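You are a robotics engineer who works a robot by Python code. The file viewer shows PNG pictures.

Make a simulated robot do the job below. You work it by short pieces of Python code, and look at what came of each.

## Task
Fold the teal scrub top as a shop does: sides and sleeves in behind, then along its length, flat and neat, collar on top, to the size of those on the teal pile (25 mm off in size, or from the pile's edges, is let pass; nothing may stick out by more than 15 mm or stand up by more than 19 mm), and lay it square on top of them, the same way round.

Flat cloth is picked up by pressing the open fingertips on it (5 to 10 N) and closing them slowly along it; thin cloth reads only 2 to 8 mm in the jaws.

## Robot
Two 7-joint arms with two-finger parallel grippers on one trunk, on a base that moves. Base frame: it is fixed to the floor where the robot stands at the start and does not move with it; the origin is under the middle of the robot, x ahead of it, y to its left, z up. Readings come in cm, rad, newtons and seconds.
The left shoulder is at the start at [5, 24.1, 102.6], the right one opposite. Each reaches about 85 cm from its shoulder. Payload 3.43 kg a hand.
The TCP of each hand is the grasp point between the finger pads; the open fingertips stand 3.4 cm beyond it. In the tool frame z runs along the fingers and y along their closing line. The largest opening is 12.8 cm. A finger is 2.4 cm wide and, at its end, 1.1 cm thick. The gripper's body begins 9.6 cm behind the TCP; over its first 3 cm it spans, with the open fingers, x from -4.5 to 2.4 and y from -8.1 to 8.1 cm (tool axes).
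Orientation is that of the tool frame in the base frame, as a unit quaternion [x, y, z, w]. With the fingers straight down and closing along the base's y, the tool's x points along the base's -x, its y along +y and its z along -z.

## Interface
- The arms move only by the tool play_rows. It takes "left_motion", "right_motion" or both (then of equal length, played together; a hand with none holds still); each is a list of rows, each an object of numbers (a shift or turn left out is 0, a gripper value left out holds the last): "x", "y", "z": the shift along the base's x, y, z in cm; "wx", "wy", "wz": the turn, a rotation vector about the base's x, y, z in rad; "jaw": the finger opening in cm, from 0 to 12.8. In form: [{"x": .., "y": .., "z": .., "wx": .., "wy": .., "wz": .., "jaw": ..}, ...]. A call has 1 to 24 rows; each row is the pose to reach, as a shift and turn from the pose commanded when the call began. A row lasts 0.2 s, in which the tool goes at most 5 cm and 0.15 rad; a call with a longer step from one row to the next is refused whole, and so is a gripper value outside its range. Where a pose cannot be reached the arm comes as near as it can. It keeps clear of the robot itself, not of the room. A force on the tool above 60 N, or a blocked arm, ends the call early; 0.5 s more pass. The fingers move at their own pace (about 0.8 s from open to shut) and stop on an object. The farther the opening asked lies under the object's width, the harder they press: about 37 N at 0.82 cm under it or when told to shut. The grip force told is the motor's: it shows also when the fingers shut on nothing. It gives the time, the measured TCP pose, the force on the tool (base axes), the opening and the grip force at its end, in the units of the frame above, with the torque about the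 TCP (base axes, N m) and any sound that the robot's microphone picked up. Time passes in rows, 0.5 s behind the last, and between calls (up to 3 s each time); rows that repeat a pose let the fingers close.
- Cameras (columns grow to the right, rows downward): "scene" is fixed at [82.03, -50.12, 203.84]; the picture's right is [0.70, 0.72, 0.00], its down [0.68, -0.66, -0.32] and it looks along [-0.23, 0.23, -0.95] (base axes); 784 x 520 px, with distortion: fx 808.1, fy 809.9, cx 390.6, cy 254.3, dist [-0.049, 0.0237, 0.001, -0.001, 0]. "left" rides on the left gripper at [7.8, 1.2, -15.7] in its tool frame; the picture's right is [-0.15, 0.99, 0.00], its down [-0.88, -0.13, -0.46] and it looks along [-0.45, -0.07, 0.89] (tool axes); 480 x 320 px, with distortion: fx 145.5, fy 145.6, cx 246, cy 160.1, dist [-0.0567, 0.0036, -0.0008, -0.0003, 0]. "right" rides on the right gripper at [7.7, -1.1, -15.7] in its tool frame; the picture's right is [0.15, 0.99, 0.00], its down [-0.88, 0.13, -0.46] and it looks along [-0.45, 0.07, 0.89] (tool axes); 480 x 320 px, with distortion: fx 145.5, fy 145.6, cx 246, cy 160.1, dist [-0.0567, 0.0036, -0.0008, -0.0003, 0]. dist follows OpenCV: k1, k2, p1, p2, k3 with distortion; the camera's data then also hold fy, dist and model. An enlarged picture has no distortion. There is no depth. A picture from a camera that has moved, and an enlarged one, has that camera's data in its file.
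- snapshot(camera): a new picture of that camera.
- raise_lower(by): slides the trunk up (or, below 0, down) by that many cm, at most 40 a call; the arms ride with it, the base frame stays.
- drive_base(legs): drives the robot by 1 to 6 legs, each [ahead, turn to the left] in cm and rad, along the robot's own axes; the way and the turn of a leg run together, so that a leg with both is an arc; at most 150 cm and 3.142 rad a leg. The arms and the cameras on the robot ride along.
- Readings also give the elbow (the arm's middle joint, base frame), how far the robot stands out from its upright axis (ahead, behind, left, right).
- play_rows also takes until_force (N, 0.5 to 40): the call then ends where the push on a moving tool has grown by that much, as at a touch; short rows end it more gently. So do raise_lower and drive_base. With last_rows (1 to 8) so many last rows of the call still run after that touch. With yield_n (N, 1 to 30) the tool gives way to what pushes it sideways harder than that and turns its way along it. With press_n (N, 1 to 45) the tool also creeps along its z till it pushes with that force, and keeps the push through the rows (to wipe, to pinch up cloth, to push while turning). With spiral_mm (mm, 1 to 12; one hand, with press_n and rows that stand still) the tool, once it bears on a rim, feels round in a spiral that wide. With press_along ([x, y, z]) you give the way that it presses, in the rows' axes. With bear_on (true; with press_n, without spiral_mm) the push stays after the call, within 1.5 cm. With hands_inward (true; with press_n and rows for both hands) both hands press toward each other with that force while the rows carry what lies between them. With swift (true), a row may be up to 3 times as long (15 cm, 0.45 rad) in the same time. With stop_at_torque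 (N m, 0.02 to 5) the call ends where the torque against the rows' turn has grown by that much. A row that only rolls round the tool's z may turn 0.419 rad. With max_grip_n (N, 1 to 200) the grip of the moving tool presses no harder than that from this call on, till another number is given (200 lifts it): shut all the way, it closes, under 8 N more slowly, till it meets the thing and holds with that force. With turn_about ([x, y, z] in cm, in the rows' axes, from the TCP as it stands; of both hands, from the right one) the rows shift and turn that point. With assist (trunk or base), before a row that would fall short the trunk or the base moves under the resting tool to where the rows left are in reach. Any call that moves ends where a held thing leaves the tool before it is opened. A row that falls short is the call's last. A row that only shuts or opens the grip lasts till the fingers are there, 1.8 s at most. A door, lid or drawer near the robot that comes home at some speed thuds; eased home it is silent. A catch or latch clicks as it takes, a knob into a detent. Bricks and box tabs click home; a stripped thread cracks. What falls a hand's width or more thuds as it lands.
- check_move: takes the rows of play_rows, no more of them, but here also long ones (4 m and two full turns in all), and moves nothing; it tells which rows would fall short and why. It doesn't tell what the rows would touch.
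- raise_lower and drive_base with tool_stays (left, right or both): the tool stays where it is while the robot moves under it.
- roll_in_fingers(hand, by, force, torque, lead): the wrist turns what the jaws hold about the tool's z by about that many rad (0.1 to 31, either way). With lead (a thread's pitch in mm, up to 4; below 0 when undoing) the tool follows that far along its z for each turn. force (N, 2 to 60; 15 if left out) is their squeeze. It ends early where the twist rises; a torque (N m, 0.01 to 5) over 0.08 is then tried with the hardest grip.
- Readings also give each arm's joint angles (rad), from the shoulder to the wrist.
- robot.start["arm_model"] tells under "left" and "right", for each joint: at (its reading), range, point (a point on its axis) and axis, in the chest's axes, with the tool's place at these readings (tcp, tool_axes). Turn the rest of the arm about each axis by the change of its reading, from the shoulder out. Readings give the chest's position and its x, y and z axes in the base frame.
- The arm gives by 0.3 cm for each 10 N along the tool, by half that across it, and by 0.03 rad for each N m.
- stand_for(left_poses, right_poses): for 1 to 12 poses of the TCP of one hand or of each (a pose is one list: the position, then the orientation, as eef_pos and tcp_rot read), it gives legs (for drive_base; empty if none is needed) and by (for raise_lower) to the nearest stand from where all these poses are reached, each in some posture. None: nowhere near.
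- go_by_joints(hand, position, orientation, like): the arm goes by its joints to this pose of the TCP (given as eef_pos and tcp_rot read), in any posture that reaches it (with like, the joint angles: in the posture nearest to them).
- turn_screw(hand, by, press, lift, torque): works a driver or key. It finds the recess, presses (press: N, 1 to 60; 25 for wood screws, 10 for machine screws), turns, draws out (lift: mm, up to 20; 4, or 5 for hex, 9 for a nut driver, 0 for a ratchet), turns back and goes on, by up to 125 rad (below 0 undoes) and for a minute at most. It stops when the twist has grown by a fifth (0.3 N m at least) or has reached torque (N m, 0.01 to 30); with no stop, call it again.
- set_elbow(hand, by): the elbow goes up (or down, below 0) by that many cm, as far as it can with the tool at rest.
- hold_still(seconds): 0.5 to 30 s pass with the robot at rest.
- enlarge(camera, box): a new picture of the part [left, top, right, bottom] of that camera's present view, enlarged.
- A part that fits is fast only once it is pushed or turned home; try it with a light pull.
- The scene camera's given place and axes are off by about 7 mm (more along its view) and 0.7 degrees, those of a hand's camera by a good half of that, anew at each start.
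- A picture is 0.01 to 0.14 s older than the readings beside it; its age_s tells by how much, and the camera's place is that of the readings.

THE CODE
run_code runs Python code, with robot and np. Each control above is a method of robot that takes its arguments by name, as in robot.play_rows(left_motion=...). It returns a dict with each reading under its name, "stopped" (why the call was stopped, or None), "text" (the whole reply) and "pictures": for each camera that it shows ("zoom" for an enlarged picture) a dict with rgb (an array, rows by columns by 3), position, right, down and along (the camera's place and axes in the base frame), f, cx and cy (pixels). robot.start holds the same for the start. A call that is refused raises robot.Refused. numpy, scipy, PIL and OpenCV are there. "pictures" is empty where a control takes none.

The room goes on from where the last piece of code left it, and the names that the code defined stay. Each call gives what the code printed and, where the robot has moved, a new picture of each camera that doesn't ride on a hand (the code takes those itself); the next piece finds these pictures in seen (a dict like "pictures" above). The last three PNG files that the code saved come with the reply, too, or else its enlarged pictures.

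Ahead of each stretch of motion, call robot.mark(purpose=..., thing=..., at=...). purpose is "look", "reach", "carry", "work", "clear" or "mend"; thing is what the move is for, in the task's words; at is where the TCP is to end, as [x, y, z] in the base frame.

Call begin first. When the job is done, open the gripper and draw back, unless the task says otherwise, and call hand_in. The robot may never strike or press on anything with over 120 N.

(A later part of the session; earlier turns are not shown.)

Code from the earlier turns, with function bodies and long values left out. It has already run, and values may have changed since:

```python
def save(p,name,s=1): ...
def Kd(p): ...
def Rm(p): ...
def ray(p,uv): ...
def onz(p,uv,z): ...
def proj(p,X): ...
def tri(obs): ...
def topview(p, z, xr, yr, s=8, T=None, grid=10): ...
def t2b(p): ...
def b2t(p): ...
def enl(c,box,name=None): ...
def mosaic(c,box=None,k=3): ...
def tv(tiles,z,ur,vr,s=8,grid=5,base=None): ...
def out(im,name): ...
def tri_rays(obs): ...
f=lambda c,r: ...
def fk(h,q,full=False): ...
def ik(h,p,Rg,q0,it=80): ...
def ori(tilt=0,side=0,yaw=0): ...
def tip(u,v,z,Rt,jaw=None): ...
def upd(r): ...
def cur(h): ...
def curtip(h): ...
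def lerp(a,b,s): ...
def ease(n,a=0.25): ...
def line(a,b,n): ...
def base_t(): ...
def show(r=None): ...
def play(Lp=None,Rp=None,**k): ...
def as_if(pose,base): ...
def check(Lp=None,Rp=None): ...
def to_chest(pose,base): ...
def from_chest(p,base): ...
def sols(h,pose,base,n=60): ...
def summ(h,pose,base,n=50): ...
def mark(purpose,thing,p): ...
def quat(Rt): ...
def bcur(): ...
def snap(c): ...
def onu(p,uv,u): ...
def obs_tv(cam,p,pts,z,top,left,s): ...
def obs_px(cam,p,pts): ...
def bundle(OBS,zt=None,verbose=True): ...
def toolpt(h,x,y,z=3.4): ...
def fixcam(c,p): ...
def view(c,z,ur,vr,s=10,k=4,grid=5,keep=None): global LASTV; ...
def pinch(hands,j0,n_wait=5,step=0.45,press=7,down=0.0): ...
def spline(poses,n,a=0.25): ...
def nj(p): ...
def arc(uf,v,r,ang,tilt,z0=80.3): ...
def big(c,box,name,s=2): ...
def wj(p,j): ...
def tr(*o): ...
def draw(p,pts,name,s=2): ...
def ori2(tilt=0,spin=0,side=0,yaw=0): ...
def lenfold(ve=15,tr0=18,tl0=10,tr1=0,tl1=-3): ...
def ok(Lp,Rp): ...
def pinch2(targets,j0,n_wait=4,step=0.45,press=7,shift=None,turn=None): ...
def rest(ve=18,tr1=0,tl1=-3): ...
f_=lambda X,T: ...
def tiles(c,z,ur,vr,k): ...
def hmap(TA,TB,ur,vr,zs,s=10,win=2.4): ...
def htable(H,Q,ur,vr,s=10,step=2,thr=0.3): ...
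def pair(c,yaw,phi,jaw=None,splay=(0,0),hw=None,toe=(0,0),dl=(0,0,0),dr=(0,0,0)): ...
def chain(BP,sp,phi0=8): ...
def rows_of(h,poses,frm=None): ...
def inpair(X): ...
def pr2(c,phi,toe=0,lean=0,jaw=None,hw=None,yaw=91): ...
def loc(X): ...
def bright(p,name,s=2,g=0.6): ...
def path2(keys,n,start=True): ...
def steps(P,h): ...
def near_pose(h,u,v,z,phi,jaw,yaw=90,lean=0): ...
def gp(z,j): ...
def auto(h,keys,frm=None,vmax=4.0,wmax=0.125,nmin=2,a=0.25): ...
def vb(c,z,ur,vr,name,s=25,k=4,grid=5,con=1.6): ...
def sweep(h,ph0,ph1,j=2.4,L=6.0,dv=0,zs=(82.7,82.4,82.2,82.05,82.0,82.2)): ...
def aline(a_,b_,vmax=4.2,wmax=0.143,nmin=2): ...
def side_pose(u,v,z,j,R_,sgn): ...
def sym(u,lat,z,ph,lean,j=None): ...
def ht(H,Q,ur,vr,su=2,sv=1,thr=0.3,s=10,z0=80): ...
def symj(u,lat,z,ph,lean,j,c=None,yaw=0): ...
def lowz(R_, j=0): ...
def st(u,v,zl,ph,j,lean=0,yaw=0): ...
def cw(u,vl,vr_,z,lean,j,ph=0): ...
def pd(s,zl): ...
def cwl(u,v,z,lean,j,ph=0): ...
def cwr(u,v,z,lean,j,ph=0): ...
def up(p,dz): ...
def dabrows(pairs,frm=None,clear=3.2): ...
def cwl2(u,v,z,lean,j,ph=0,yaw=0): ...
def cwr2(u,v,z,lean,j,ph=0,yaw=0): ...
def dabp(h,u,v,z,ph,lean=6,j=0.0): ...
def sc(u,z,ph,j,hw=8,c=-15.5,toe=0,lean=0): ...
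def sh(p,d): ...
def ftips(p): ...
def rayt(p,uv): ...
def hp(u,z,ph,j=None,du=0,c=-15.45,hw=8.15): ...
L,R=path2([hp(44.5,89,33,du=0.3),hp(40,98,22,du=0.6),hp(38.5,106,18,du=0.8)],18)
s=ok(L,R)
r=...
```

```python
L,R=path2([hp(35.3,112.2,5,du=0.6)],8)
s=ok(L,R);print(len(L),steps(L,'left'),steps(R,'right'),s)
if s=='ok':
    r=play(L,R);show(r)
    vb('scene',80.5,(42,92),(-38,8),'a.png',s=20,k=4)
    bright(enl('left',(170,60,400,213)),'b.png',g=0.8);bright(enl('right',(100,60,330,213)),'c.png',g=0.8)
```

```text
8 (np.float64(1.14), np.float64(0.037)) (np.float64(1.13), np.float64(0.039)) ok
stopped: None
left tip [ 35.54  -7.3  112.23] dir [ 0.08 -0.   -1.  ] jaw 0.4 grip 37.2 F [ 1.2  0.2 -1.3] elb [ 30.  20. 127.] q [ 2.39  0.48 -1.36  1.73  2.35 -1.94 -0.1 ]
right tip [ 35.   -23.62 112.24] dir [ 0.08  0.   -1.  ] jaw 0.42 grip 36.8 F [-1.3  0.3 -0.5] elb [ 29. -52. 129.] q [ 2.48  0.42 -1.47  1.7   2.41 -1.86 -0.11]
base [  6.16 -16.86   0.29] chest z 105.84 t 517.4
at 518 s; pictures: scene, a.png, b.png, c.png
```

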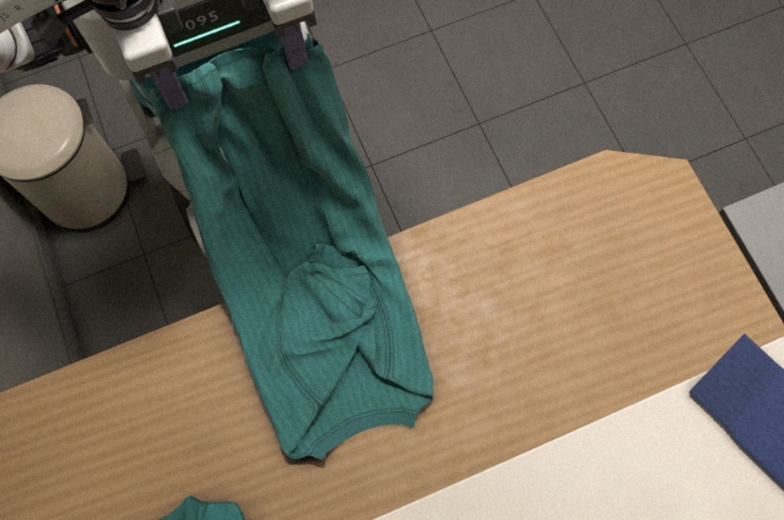

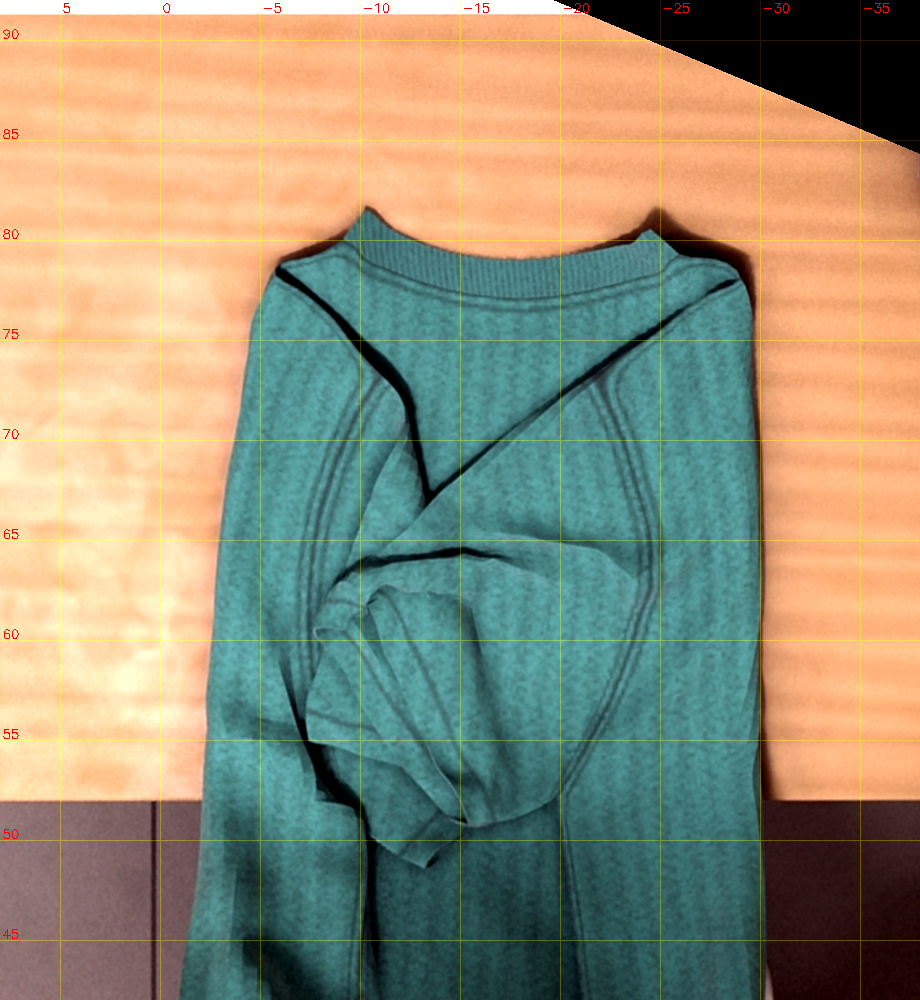

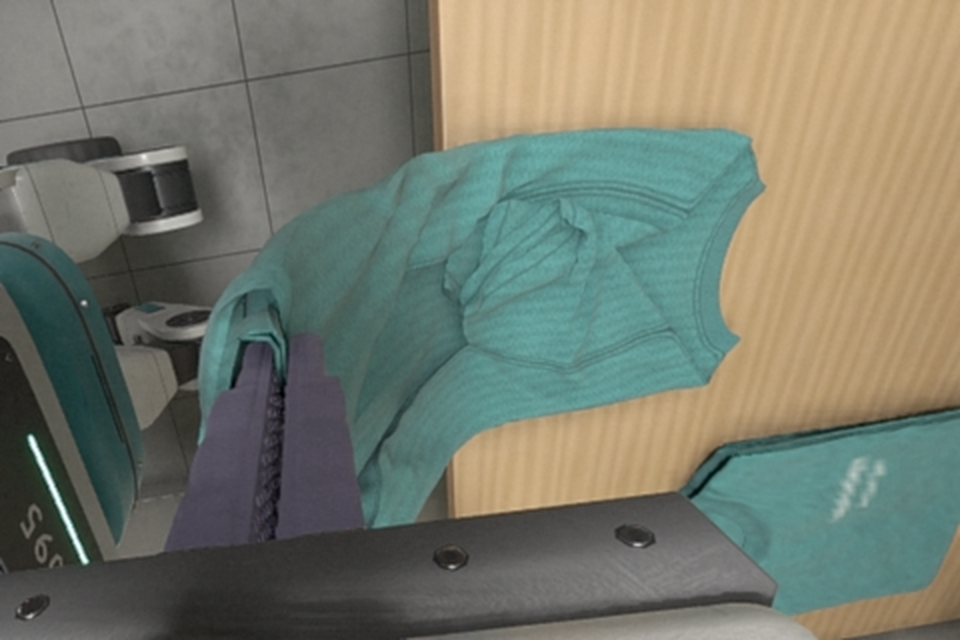

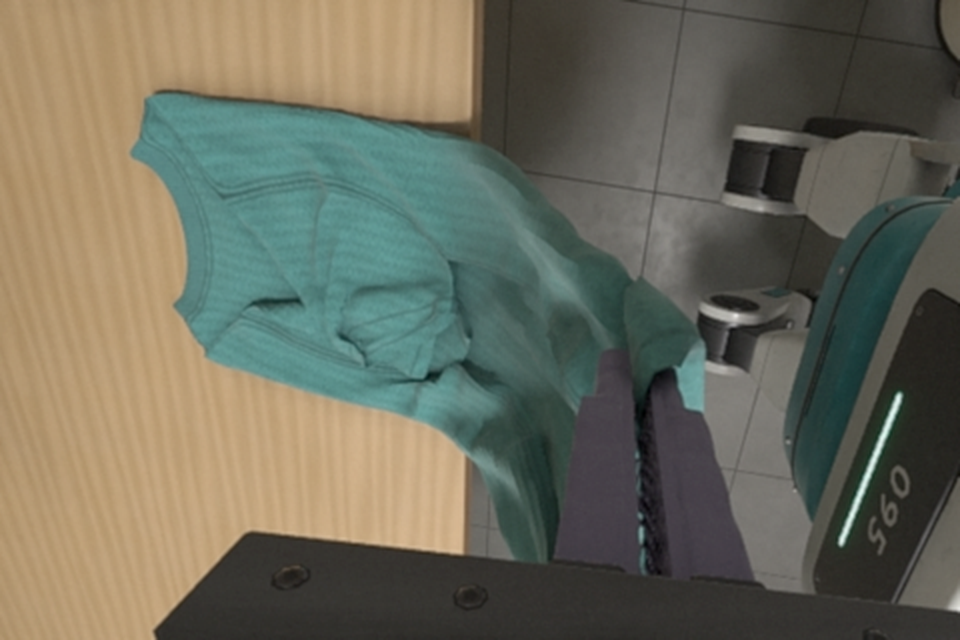

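```python
mark('work','hem of the teal scrub top',(70.5,-8.9,87.5))
K=[hp(44,110.3,12,du=0.5,c=-15.7),hp(55,107,22,du=0.4,c=-16.2),hp(64,101,30,du=0.3,c=-16.6),hp(70,93.5,36,du=0.3,c=-16.9),hp(72.6,85.2,40,du=0.3,c=-17.0)]
L,R=path2(K,22)
s=ok(L,R);print(len(L),steps(L,'left'),steps(R,'right'),s)
if s=='ok':
    r=play(L,R);show(r)
    vb('scene',82,(42,92),(-38,8),'a.png',s=20,k=4)
    bright(snap('left'),'b.png',g=0.8);bright(snap('right'),'c.png',g=0.8)
```

```text
22 (np.float64(3.42), np.float64(0.055)) (np.float64(3.45), np.float64(0.055)) ok
stopped: None
left tip [72.77 -8.85 85.16] dir [ 0.64  0.   -0.77] jaw 0.4 grip 37.1 F [ 2.3 -1.2 -1.1] elb [ 40.  16. 112.] q [ 1.79  0.35 -1.88  1.51  1.1  -1.1  -0.23]
right tip [ 72.38 -25.15  85.17] dir [ 0.64 -0.01 -0.76] jaw 0.42 grip 36.6 F [-1.2 -2.   1.1] elb [ 40. -50. 114.] q [ 1.86  0.35 -1.97  1.54  1.14 -1.06 -0.18]
base [  6.16 -16.86   0.29] chest z 105.95 t 522.8
at 523 s; pictures: scene, a.png, b.png, c.png
```

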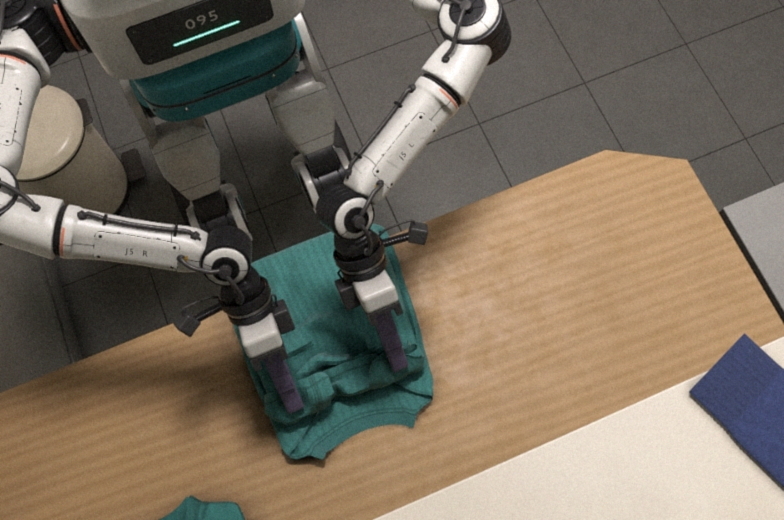

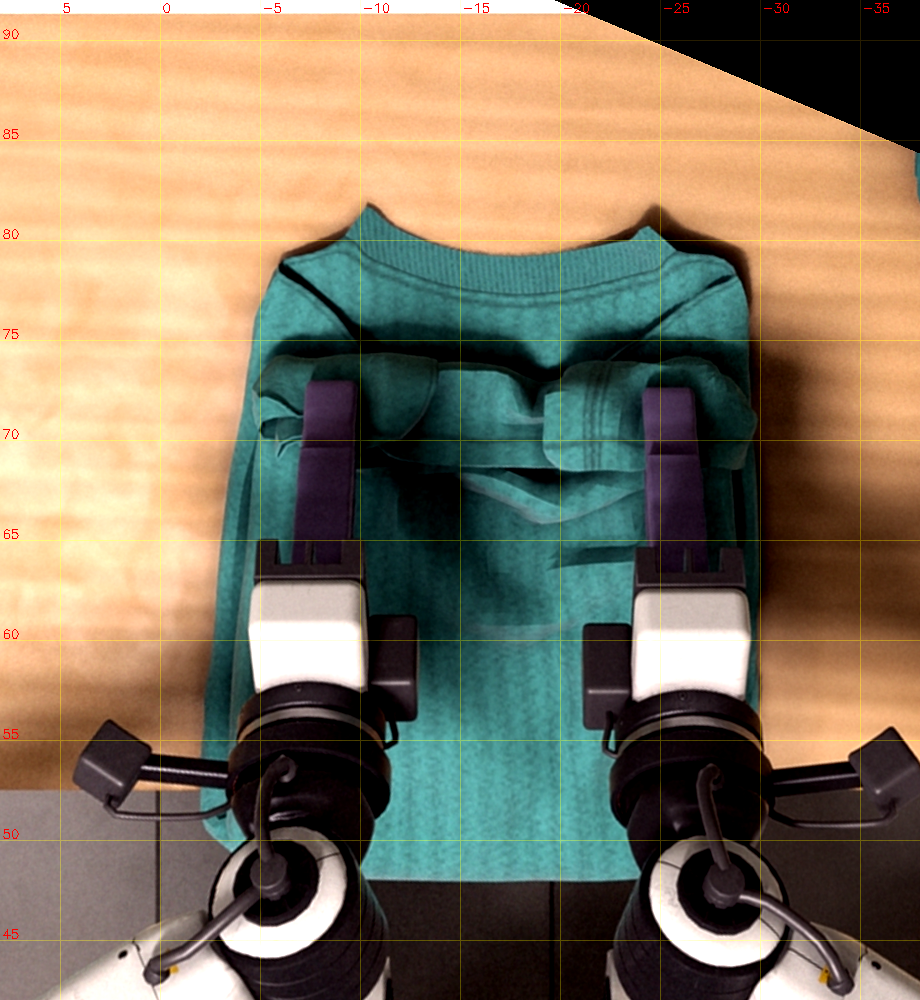

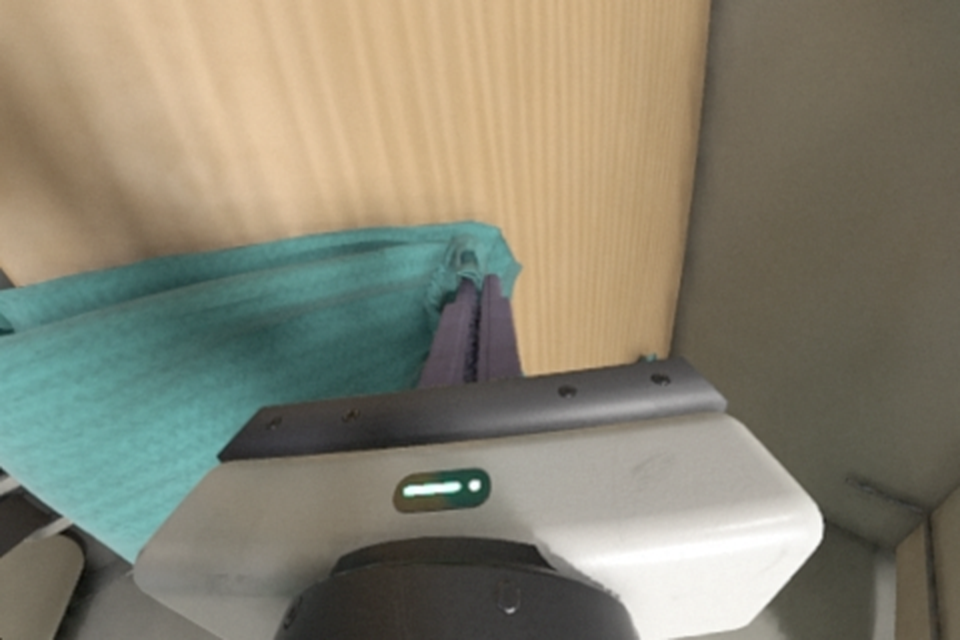

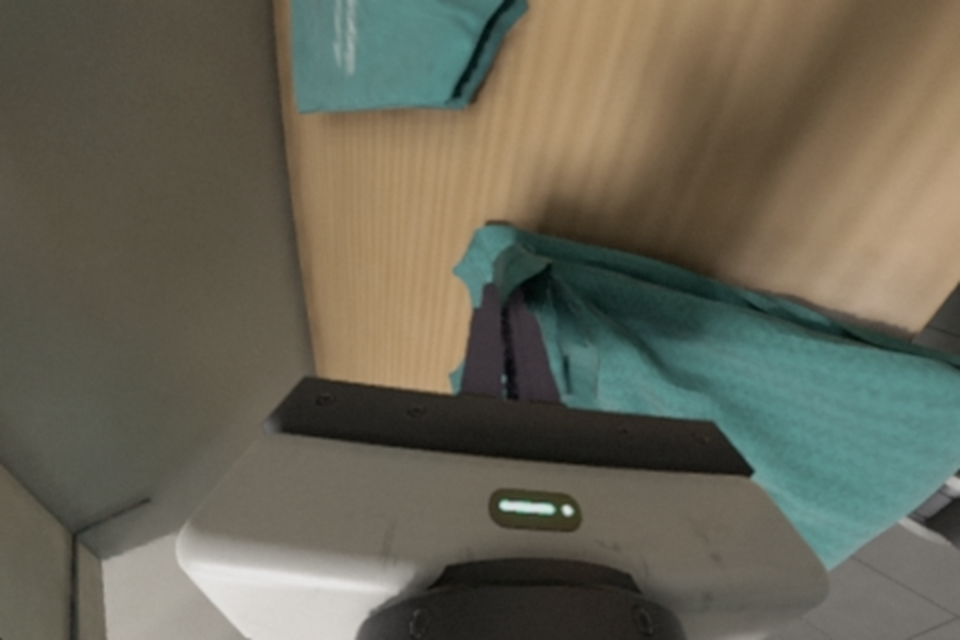

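```python
vb('scene',84,(58,84),(-32,-2),'a.png',s=32,k=6,grid=2,con=1.8)
bright(enl('left',(170,100,270,180)),'b.png',g=0.7);bright(enl('right',(215,100,335,200)),'c.png',g=0.6)
```

```text
at 523 s; pictures: a.png, b.png, c.png
```

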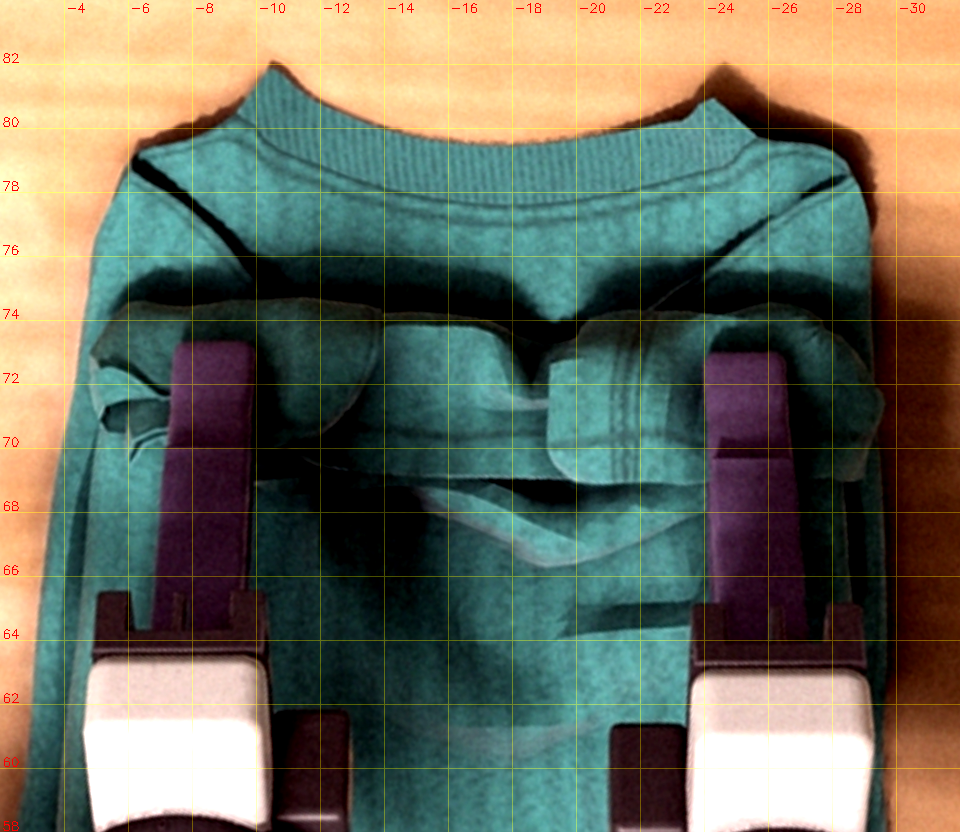

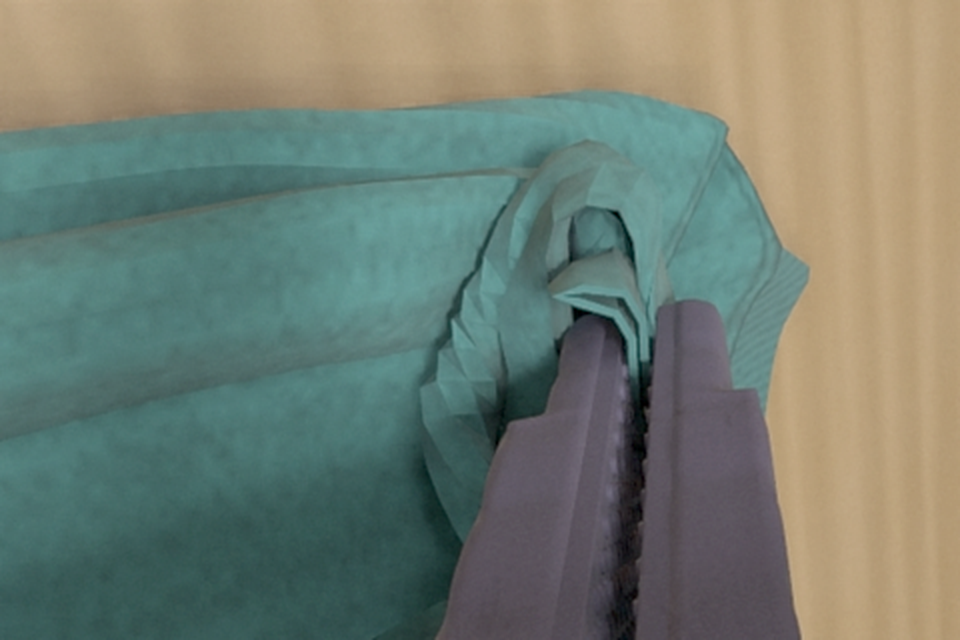

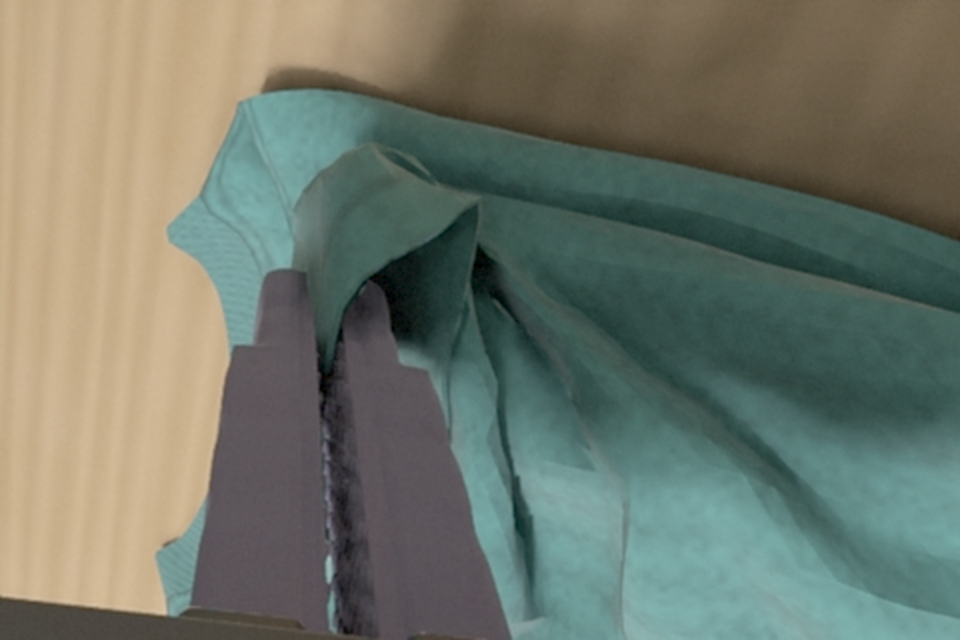

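```python
L,R=path2([hp(72.2,82.9,42,du=0.3,c=-17.0)],4)
a,b=L[-1],R[-1]
r=play(L,R);show(r)
mark('work','teal scrub top',(72.6,-8.9,85.2))
a,b=nj(cur('left')),nj(cur('right'))
L=[a]*4+line(a,sh(a,(2.7,0,0)),6);R=[b]*4+line(b,sh(b,(2.7,0,0)),6)
r=play(L,R,press_n=5,press_along=[0,0,-1]);show(r)
vb('scene',82,(42,92),(-38,8),'a.png',s=20,k=4)
bright(snap('left'),'b.png',g=0.8);bright(snap('right'),'c.png',g=0.8)
```

```text
stopped: None
left tip [72.35 -8.85 82.95] dir [ 0.67 -0.   -0.74] jaw 0.4 grip 37.2 F [ 3.3 -0.7  0.8] elb [ 40.  16. 111.] q [ 1.78  0.36 -1.94  1.56  1.01 -1.06 -0.13]
right tip [ 72.05 -25.11  82.95] dir [ 0.67  0.   -0.75] jaw 0.42 grip 36.5 F [-0.4 -1.2  1.6] elb [ 40. -50. 113.] q [ 1.83  0.36 -2.01  1.58  1.04 -1.03 -0.09]
base [  6.16 -16.86   0.29] chest z 105.85 t 523.9
stopped: None
left tip [75.   -8.87 82.04] dir [ 0.67 -0.   -0.74] jaw 0.4 grip 37.2 F [-0.7 -0.6  1.4] elb [ 41.  15. 110.] q [ 1.73  0.31 -1.93  1.42  1.03 -1.01 -0.21]
right tip [ 74.72 -25.15  82.19] dir [ 0.67 -0.   -0.75] jaw 0.42 grip 36.8 F [-1.5 -1.6  1.5] elb [ 41. -49. 112.] q [ 1.79  0.32 -2.    1.45  1.07 -0.98 -0.17]
base [  6.16 -16.86   0.29] chest z 105.85 t 526.4
at 526 s; pictures: scene, a.png, b.png, c.png
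```

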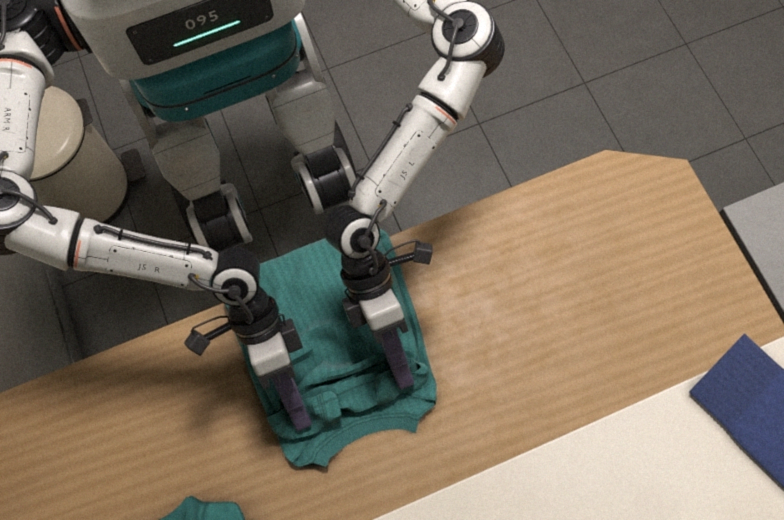

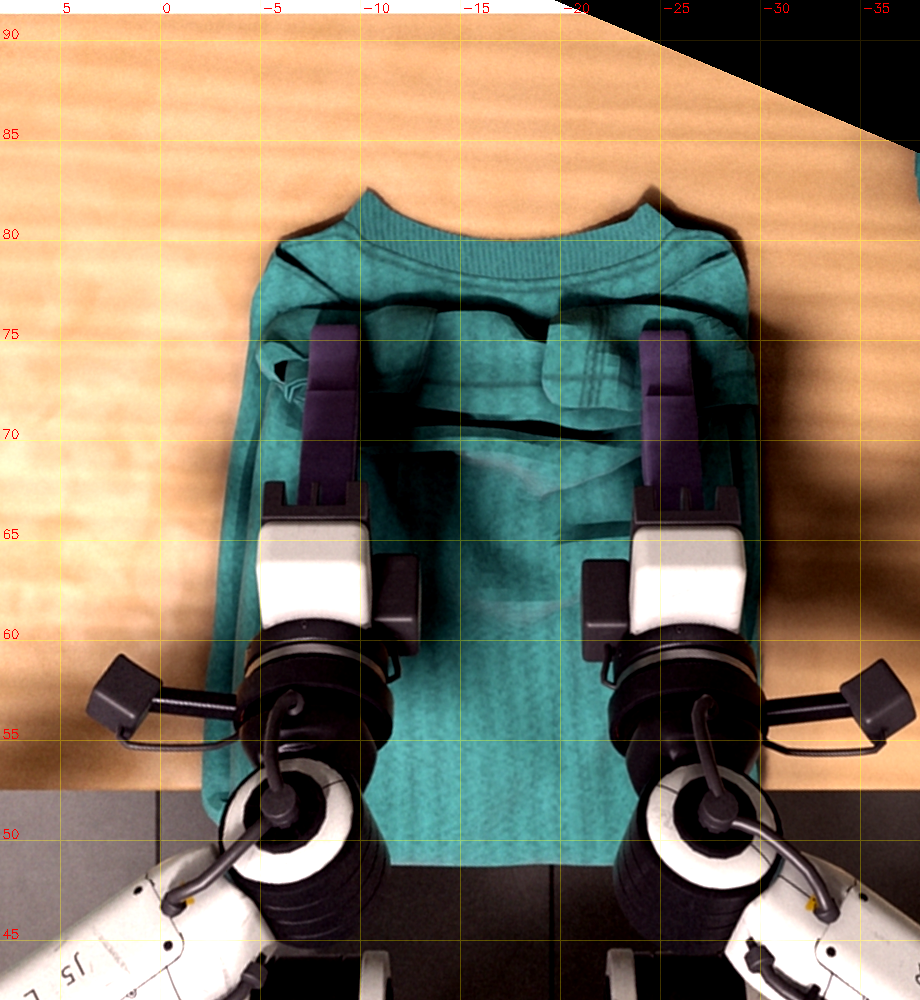

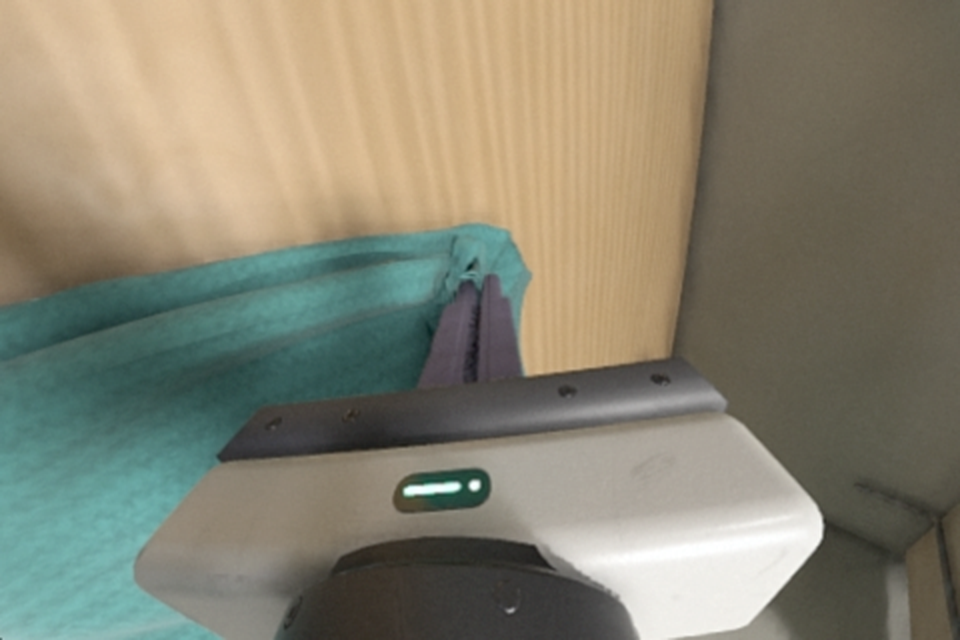

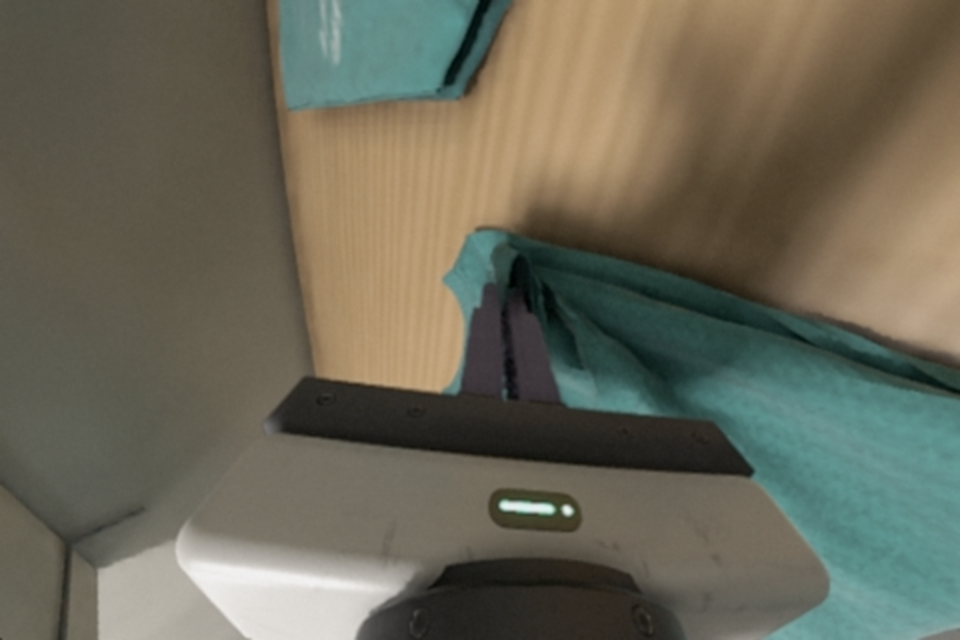

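```python
mark('mend','hem of the teal scrub top',(70.6,-8.9,84.8))
K=[hp(72.5,88.5,38,du=0.3,c=-17.0),hp(66.5,96.5,30,du=0.3,c=-16.8),hp(58.5,104,22,du=0.3,c=-16.5),hp(51.5,107.5,15,du=0.3,c=-16.2)]
L,R=path2(K,13)
K2=[hp(52.5,104.6,16,du=0.3,c=-16.2),hp(60,97.3,24,du=0.3,c=-16.5),hp(66,91.4,31,du=0.3,c=-16.8),hp(70.6,86.6,38,du=0.3,c=-17.0),hp(72.5,83.7,42,du=0.3,c=-17.0),hp(73.0,82.2,42,du=0.3,c=-17.0)]
L2=spline([L[-1]]+[k[0] for k in K2],20);R2=spline([R[-1]]+[k[1] for k in K2],20)
s=ok(L,R);print(len(L),steps(L,'left'),steps(R,'right'),s)
if s=='ok':
    r=play(L,R)
    pa=snap('left');pb=snap('right')
    r=play(L2,R2);show(r)
    vb('scene',82,(42,92),(-38,8),'a.png',s=20,k=4)
    bright(pa,'b.png',g=0.8);bright(pb,'c.png',g=0.8)
```

```text
13 (np.float64(4.69), np.float64(0.062)) (np.float64(4.69), np.float64(0.063)) ok
stopped: None
left tip [73.11 -8.85 82.19] dir [ 0.67 -0.   -0.74] jaw 0.39 grip 36.8 F [ 1.9 -1.2  0.3] elb [ 40.  16. 110.] q [ 1.74  0.35 -1.93  1.52  1.   -1.05 -0.15]
right tip [ 72.9  -25.13  82.18] dir [ 0.67  0.   -0.74] jaw 0.42 grip 37.0 F [-2.5 -1.3  2.3] elb [ 40. -50. 112.] q [ 1.8   0.35 -2.01  1.54  1.03 -1.01 -0.1 ]
base [  6.16 -16.86   0.29] chest z 105.88 t 534.6
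at 535 s; pictures: scene, a.png, b.png, c.png
```

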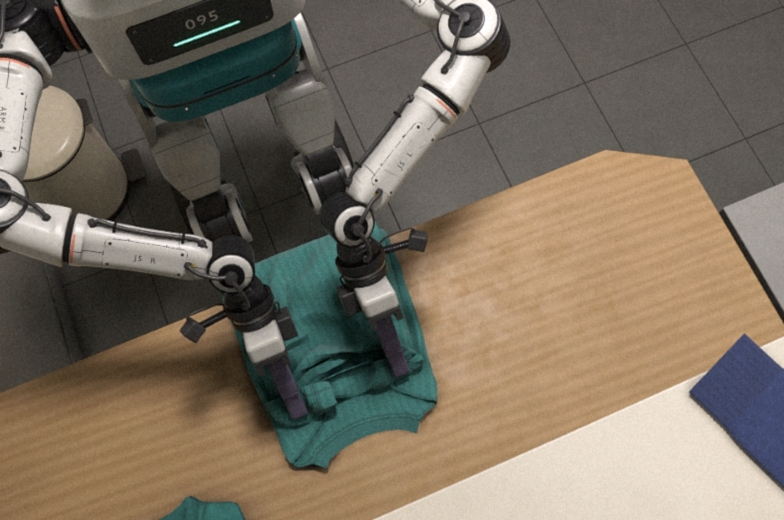

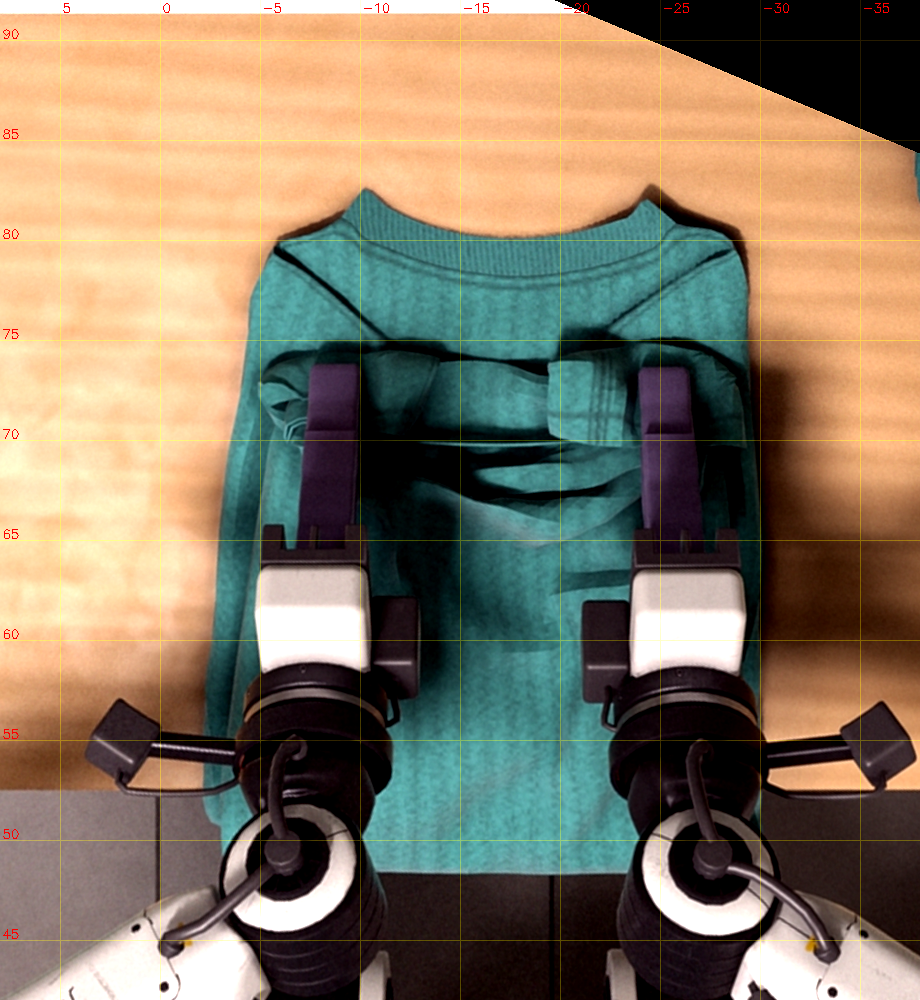

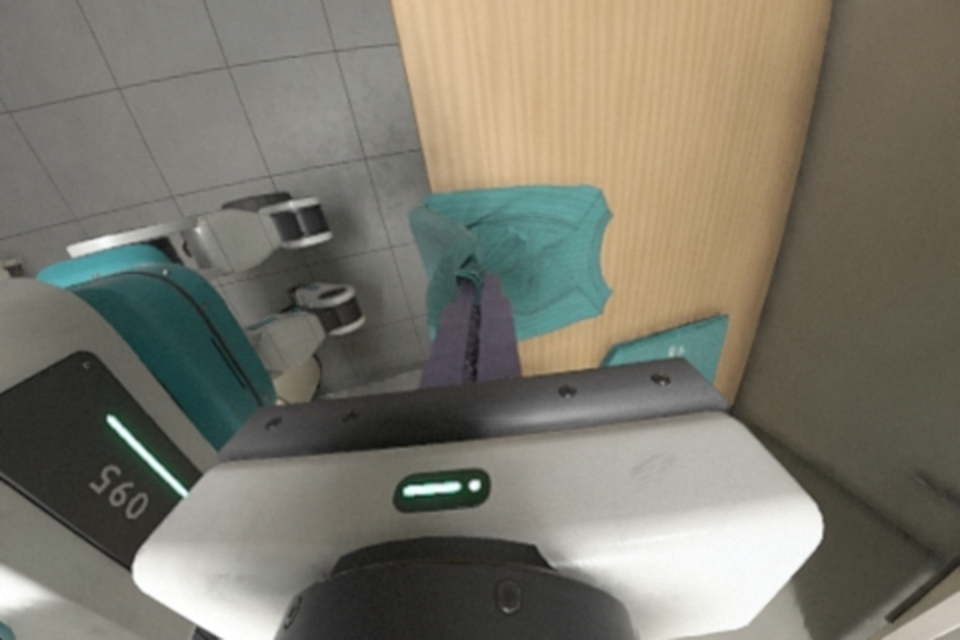

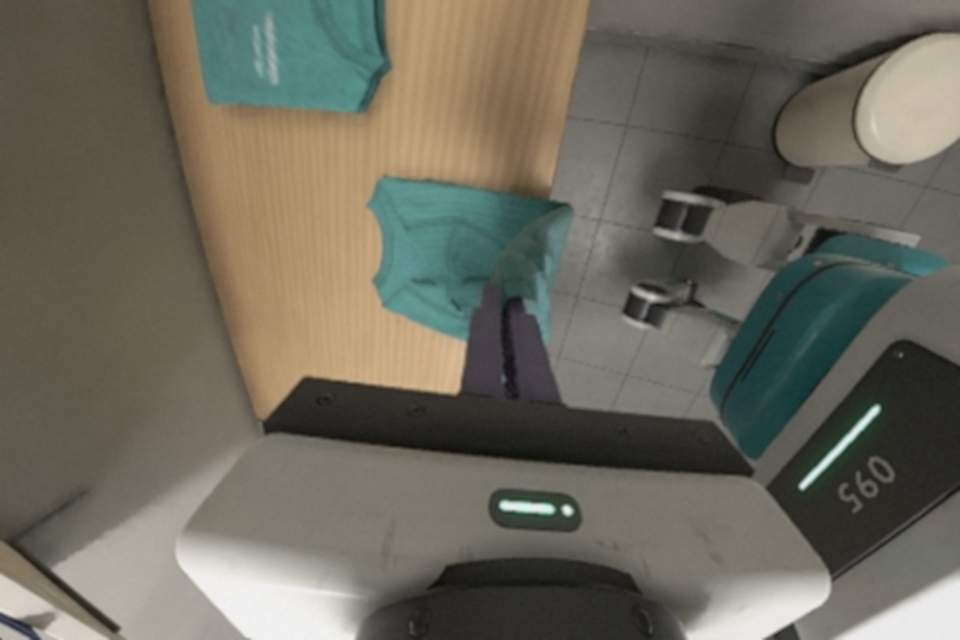

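```python
mark('work','teal scrub top',(73,-8.9,84.2))
a,b=sh(nj(cur('left')),(0,0,-0.45)),sh(nj(cur('right')),(0,0,-0.35))
L=[a]*6+line(a,sh(a,(2.2,0,0)),5);R=[b]*6+line(b,sh(b,(2.2,0,0)),5)
r=play(L,R,press_n=6,press_along=[0,0,-1]);show(r)
vb('scene',82,(42,92),(-38,8),'a.png',s=20,k=4)
bright(enl('left',(170,100,270,180)),'b.png',g=0.7);bright(enl('right',(215,100,335,200)),'c.png',g=0.6)
```

```text
stopped: None
left tip [75.27 -8.88 81.62] dir [ 0.67 -0.   -0.74] jaw 0.39 grip 36.9 F [-2.   0.5  5.4] elb [ 41.  15. 109.] q [ 1.71  0.31 -1.92  1.41  1.   -1.01 -0.21]
right tip [ 74.96 -25.11  81.82] dir [ 0.67  0.   -0.74] jaw 0.4 grip 36.9 F [-3.4 -1.3  5.9] elb [ 41. -49. 111.] q [ 1.77  0.32 -2.    1.44  1.04 -0.97 -0.17]
base [  6.16 -16.86   0.29] chest z 105.88 t 537.4
at 537 s; pictures: scene, a.png, b.png, c.png
```

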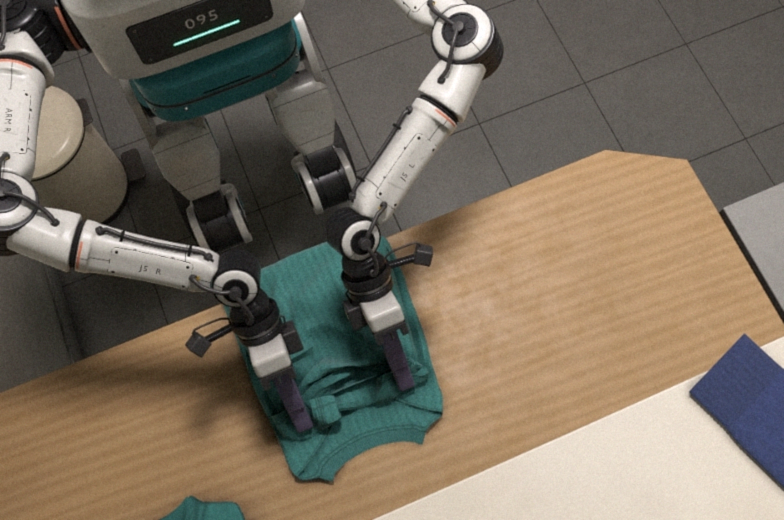

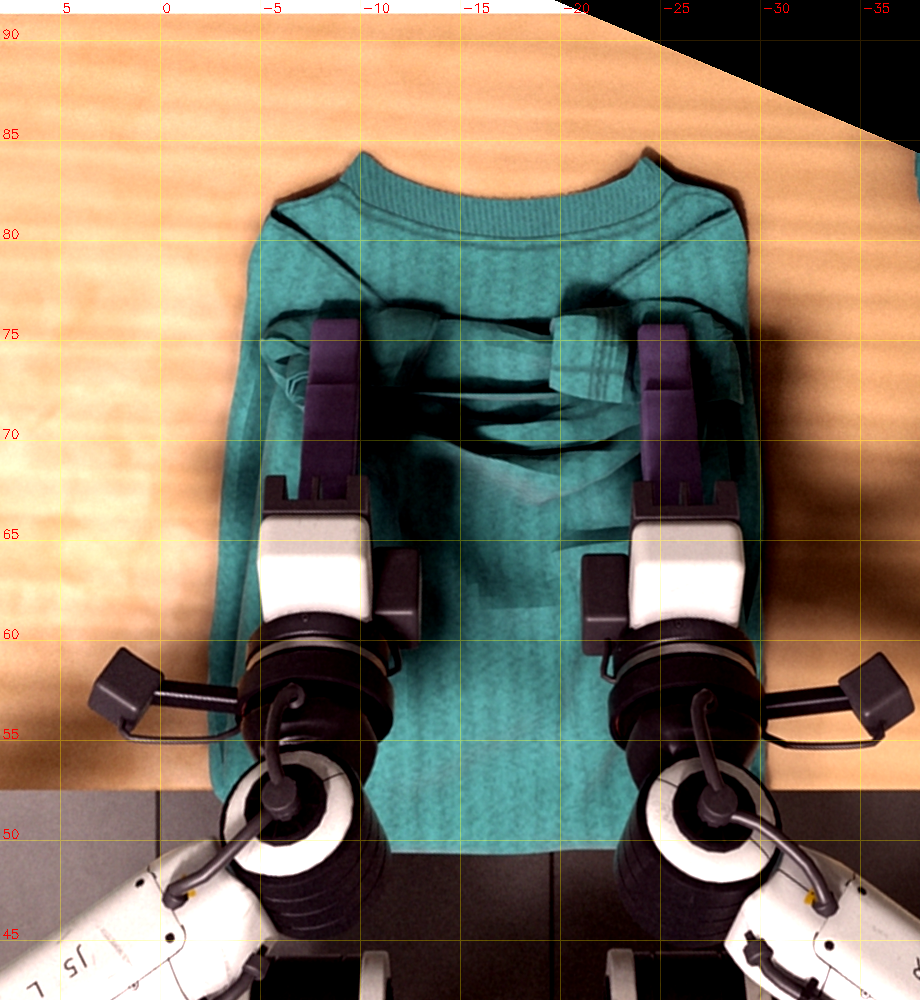

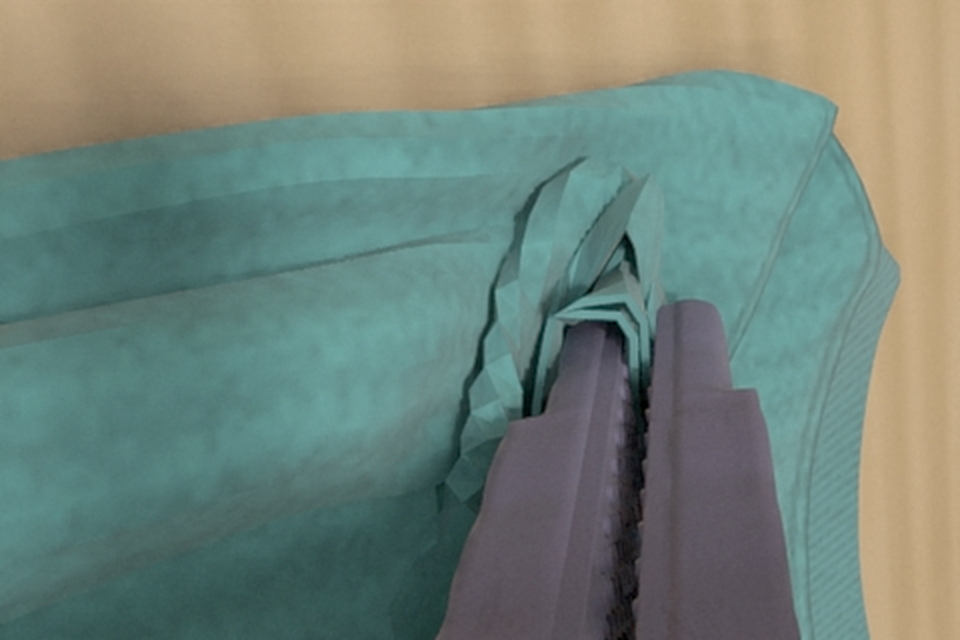

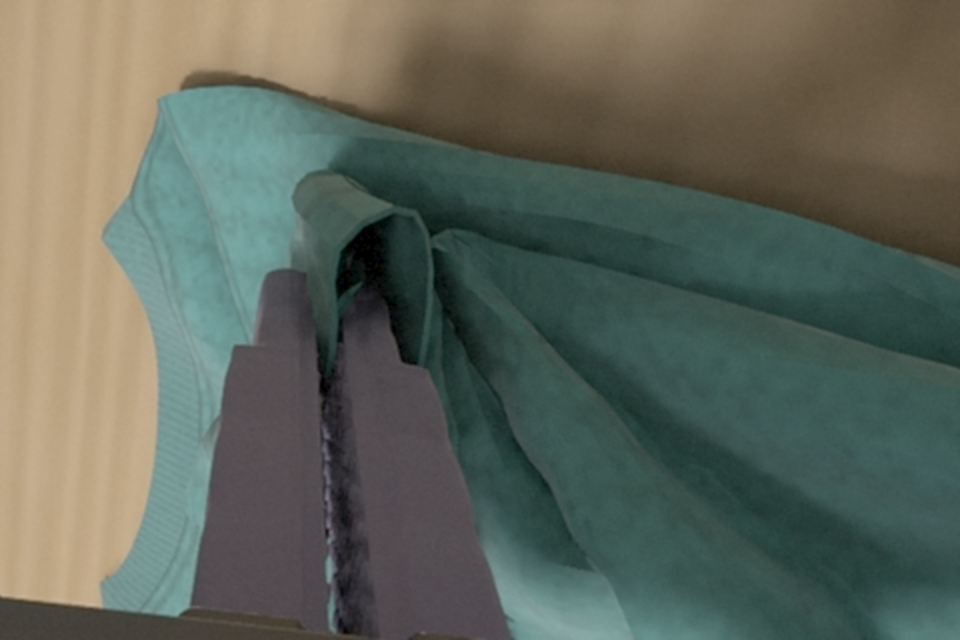

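```python
mark('clear','hem of the teal scrub top',(79,-9,91))
def rel(h,j=3.0,Ls=6.5,zs=(82.65,82.95,82.95,82.9,82.9,83.1),z0=82.15,ph0=42,ph1=48):
    t=curtip(h);u0=t[0]-0.2
    P=[near_pose(h,u0,t[1],z,ph0,x) for x,z in ((1.6,z0-0.2),(j,z0),(j,z0),(j,z0+0.1))]
    P[0]=wj(near_pose(h,u0,t[1],z0-0.2,ph0,0.5),1.6);P[1]=wj(near_pose(h,u0,t[1],z0,ph0,1.2),j);P[2]=wj(near_pose(h,u0,t[1],z0,ph0,2.2),j)
    for s,z in zip((0.1,0.28,0.48,0.68,0.86,1),zs):
        P.append(near_pose(h,u0+Ls*s,t[1],z,ph0+(ph1-ph0)*min(1,s*1.4),j))
    return P
L=rel('left');R=rel('right')
gl,gr=hp(70,92,30,j=3,c=-17,hw=10)
L+=spline([L[-1],sh(L[-1],(0,0,3)),gl],8);R+=spline([R[-1],sh(R[-1],(0,0,3)),gr],8)
s=ok(L,R);print(len(L),steps(L,'left'),steps(R,'right'),s)
if s=='ok':
    r=play(L,R);show(r)
    vb('scene',82,(42,92),(-38,8),'a.png',s=20,k=4)
    bright(enl('left',(120,90,340,220)),'b.png',g=0.7);bright(enl('right',(150,90,370,220)),'c.png',g=0.7)
```

```text
18 (np.float64(4.74), np.float64(0.115)) (np.float64(4.64), np.float64(0.115)) ok
stopped: None
left tip [70.07 -7.   91.66] dir [ 0.5   0.   -0.87] jaw 2.98 grip 0.0 F [ 2.4 -0.3 -0.4] elb [ 39.  17. 115.] q [ 1.91  0.39 -1.77  1.43  1.44 -1.28 -0.5 ]
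right tip [ 70.16 -27.09  91.71] dir [ 0.5  -0.   -0.87] jaw 3.01 grip 0.1 F [ 0.4 -0.3  1.1] elb [ 39. -51. 116.] q [ 1.96  0.4  -1.85  1.45  1.48 -1.23 -0.48]
base [  6.16 -16.86   0.29] chest z 105.82 t 541.4
at 541 s; pictures: scene, a.png, b.png, c.png
```

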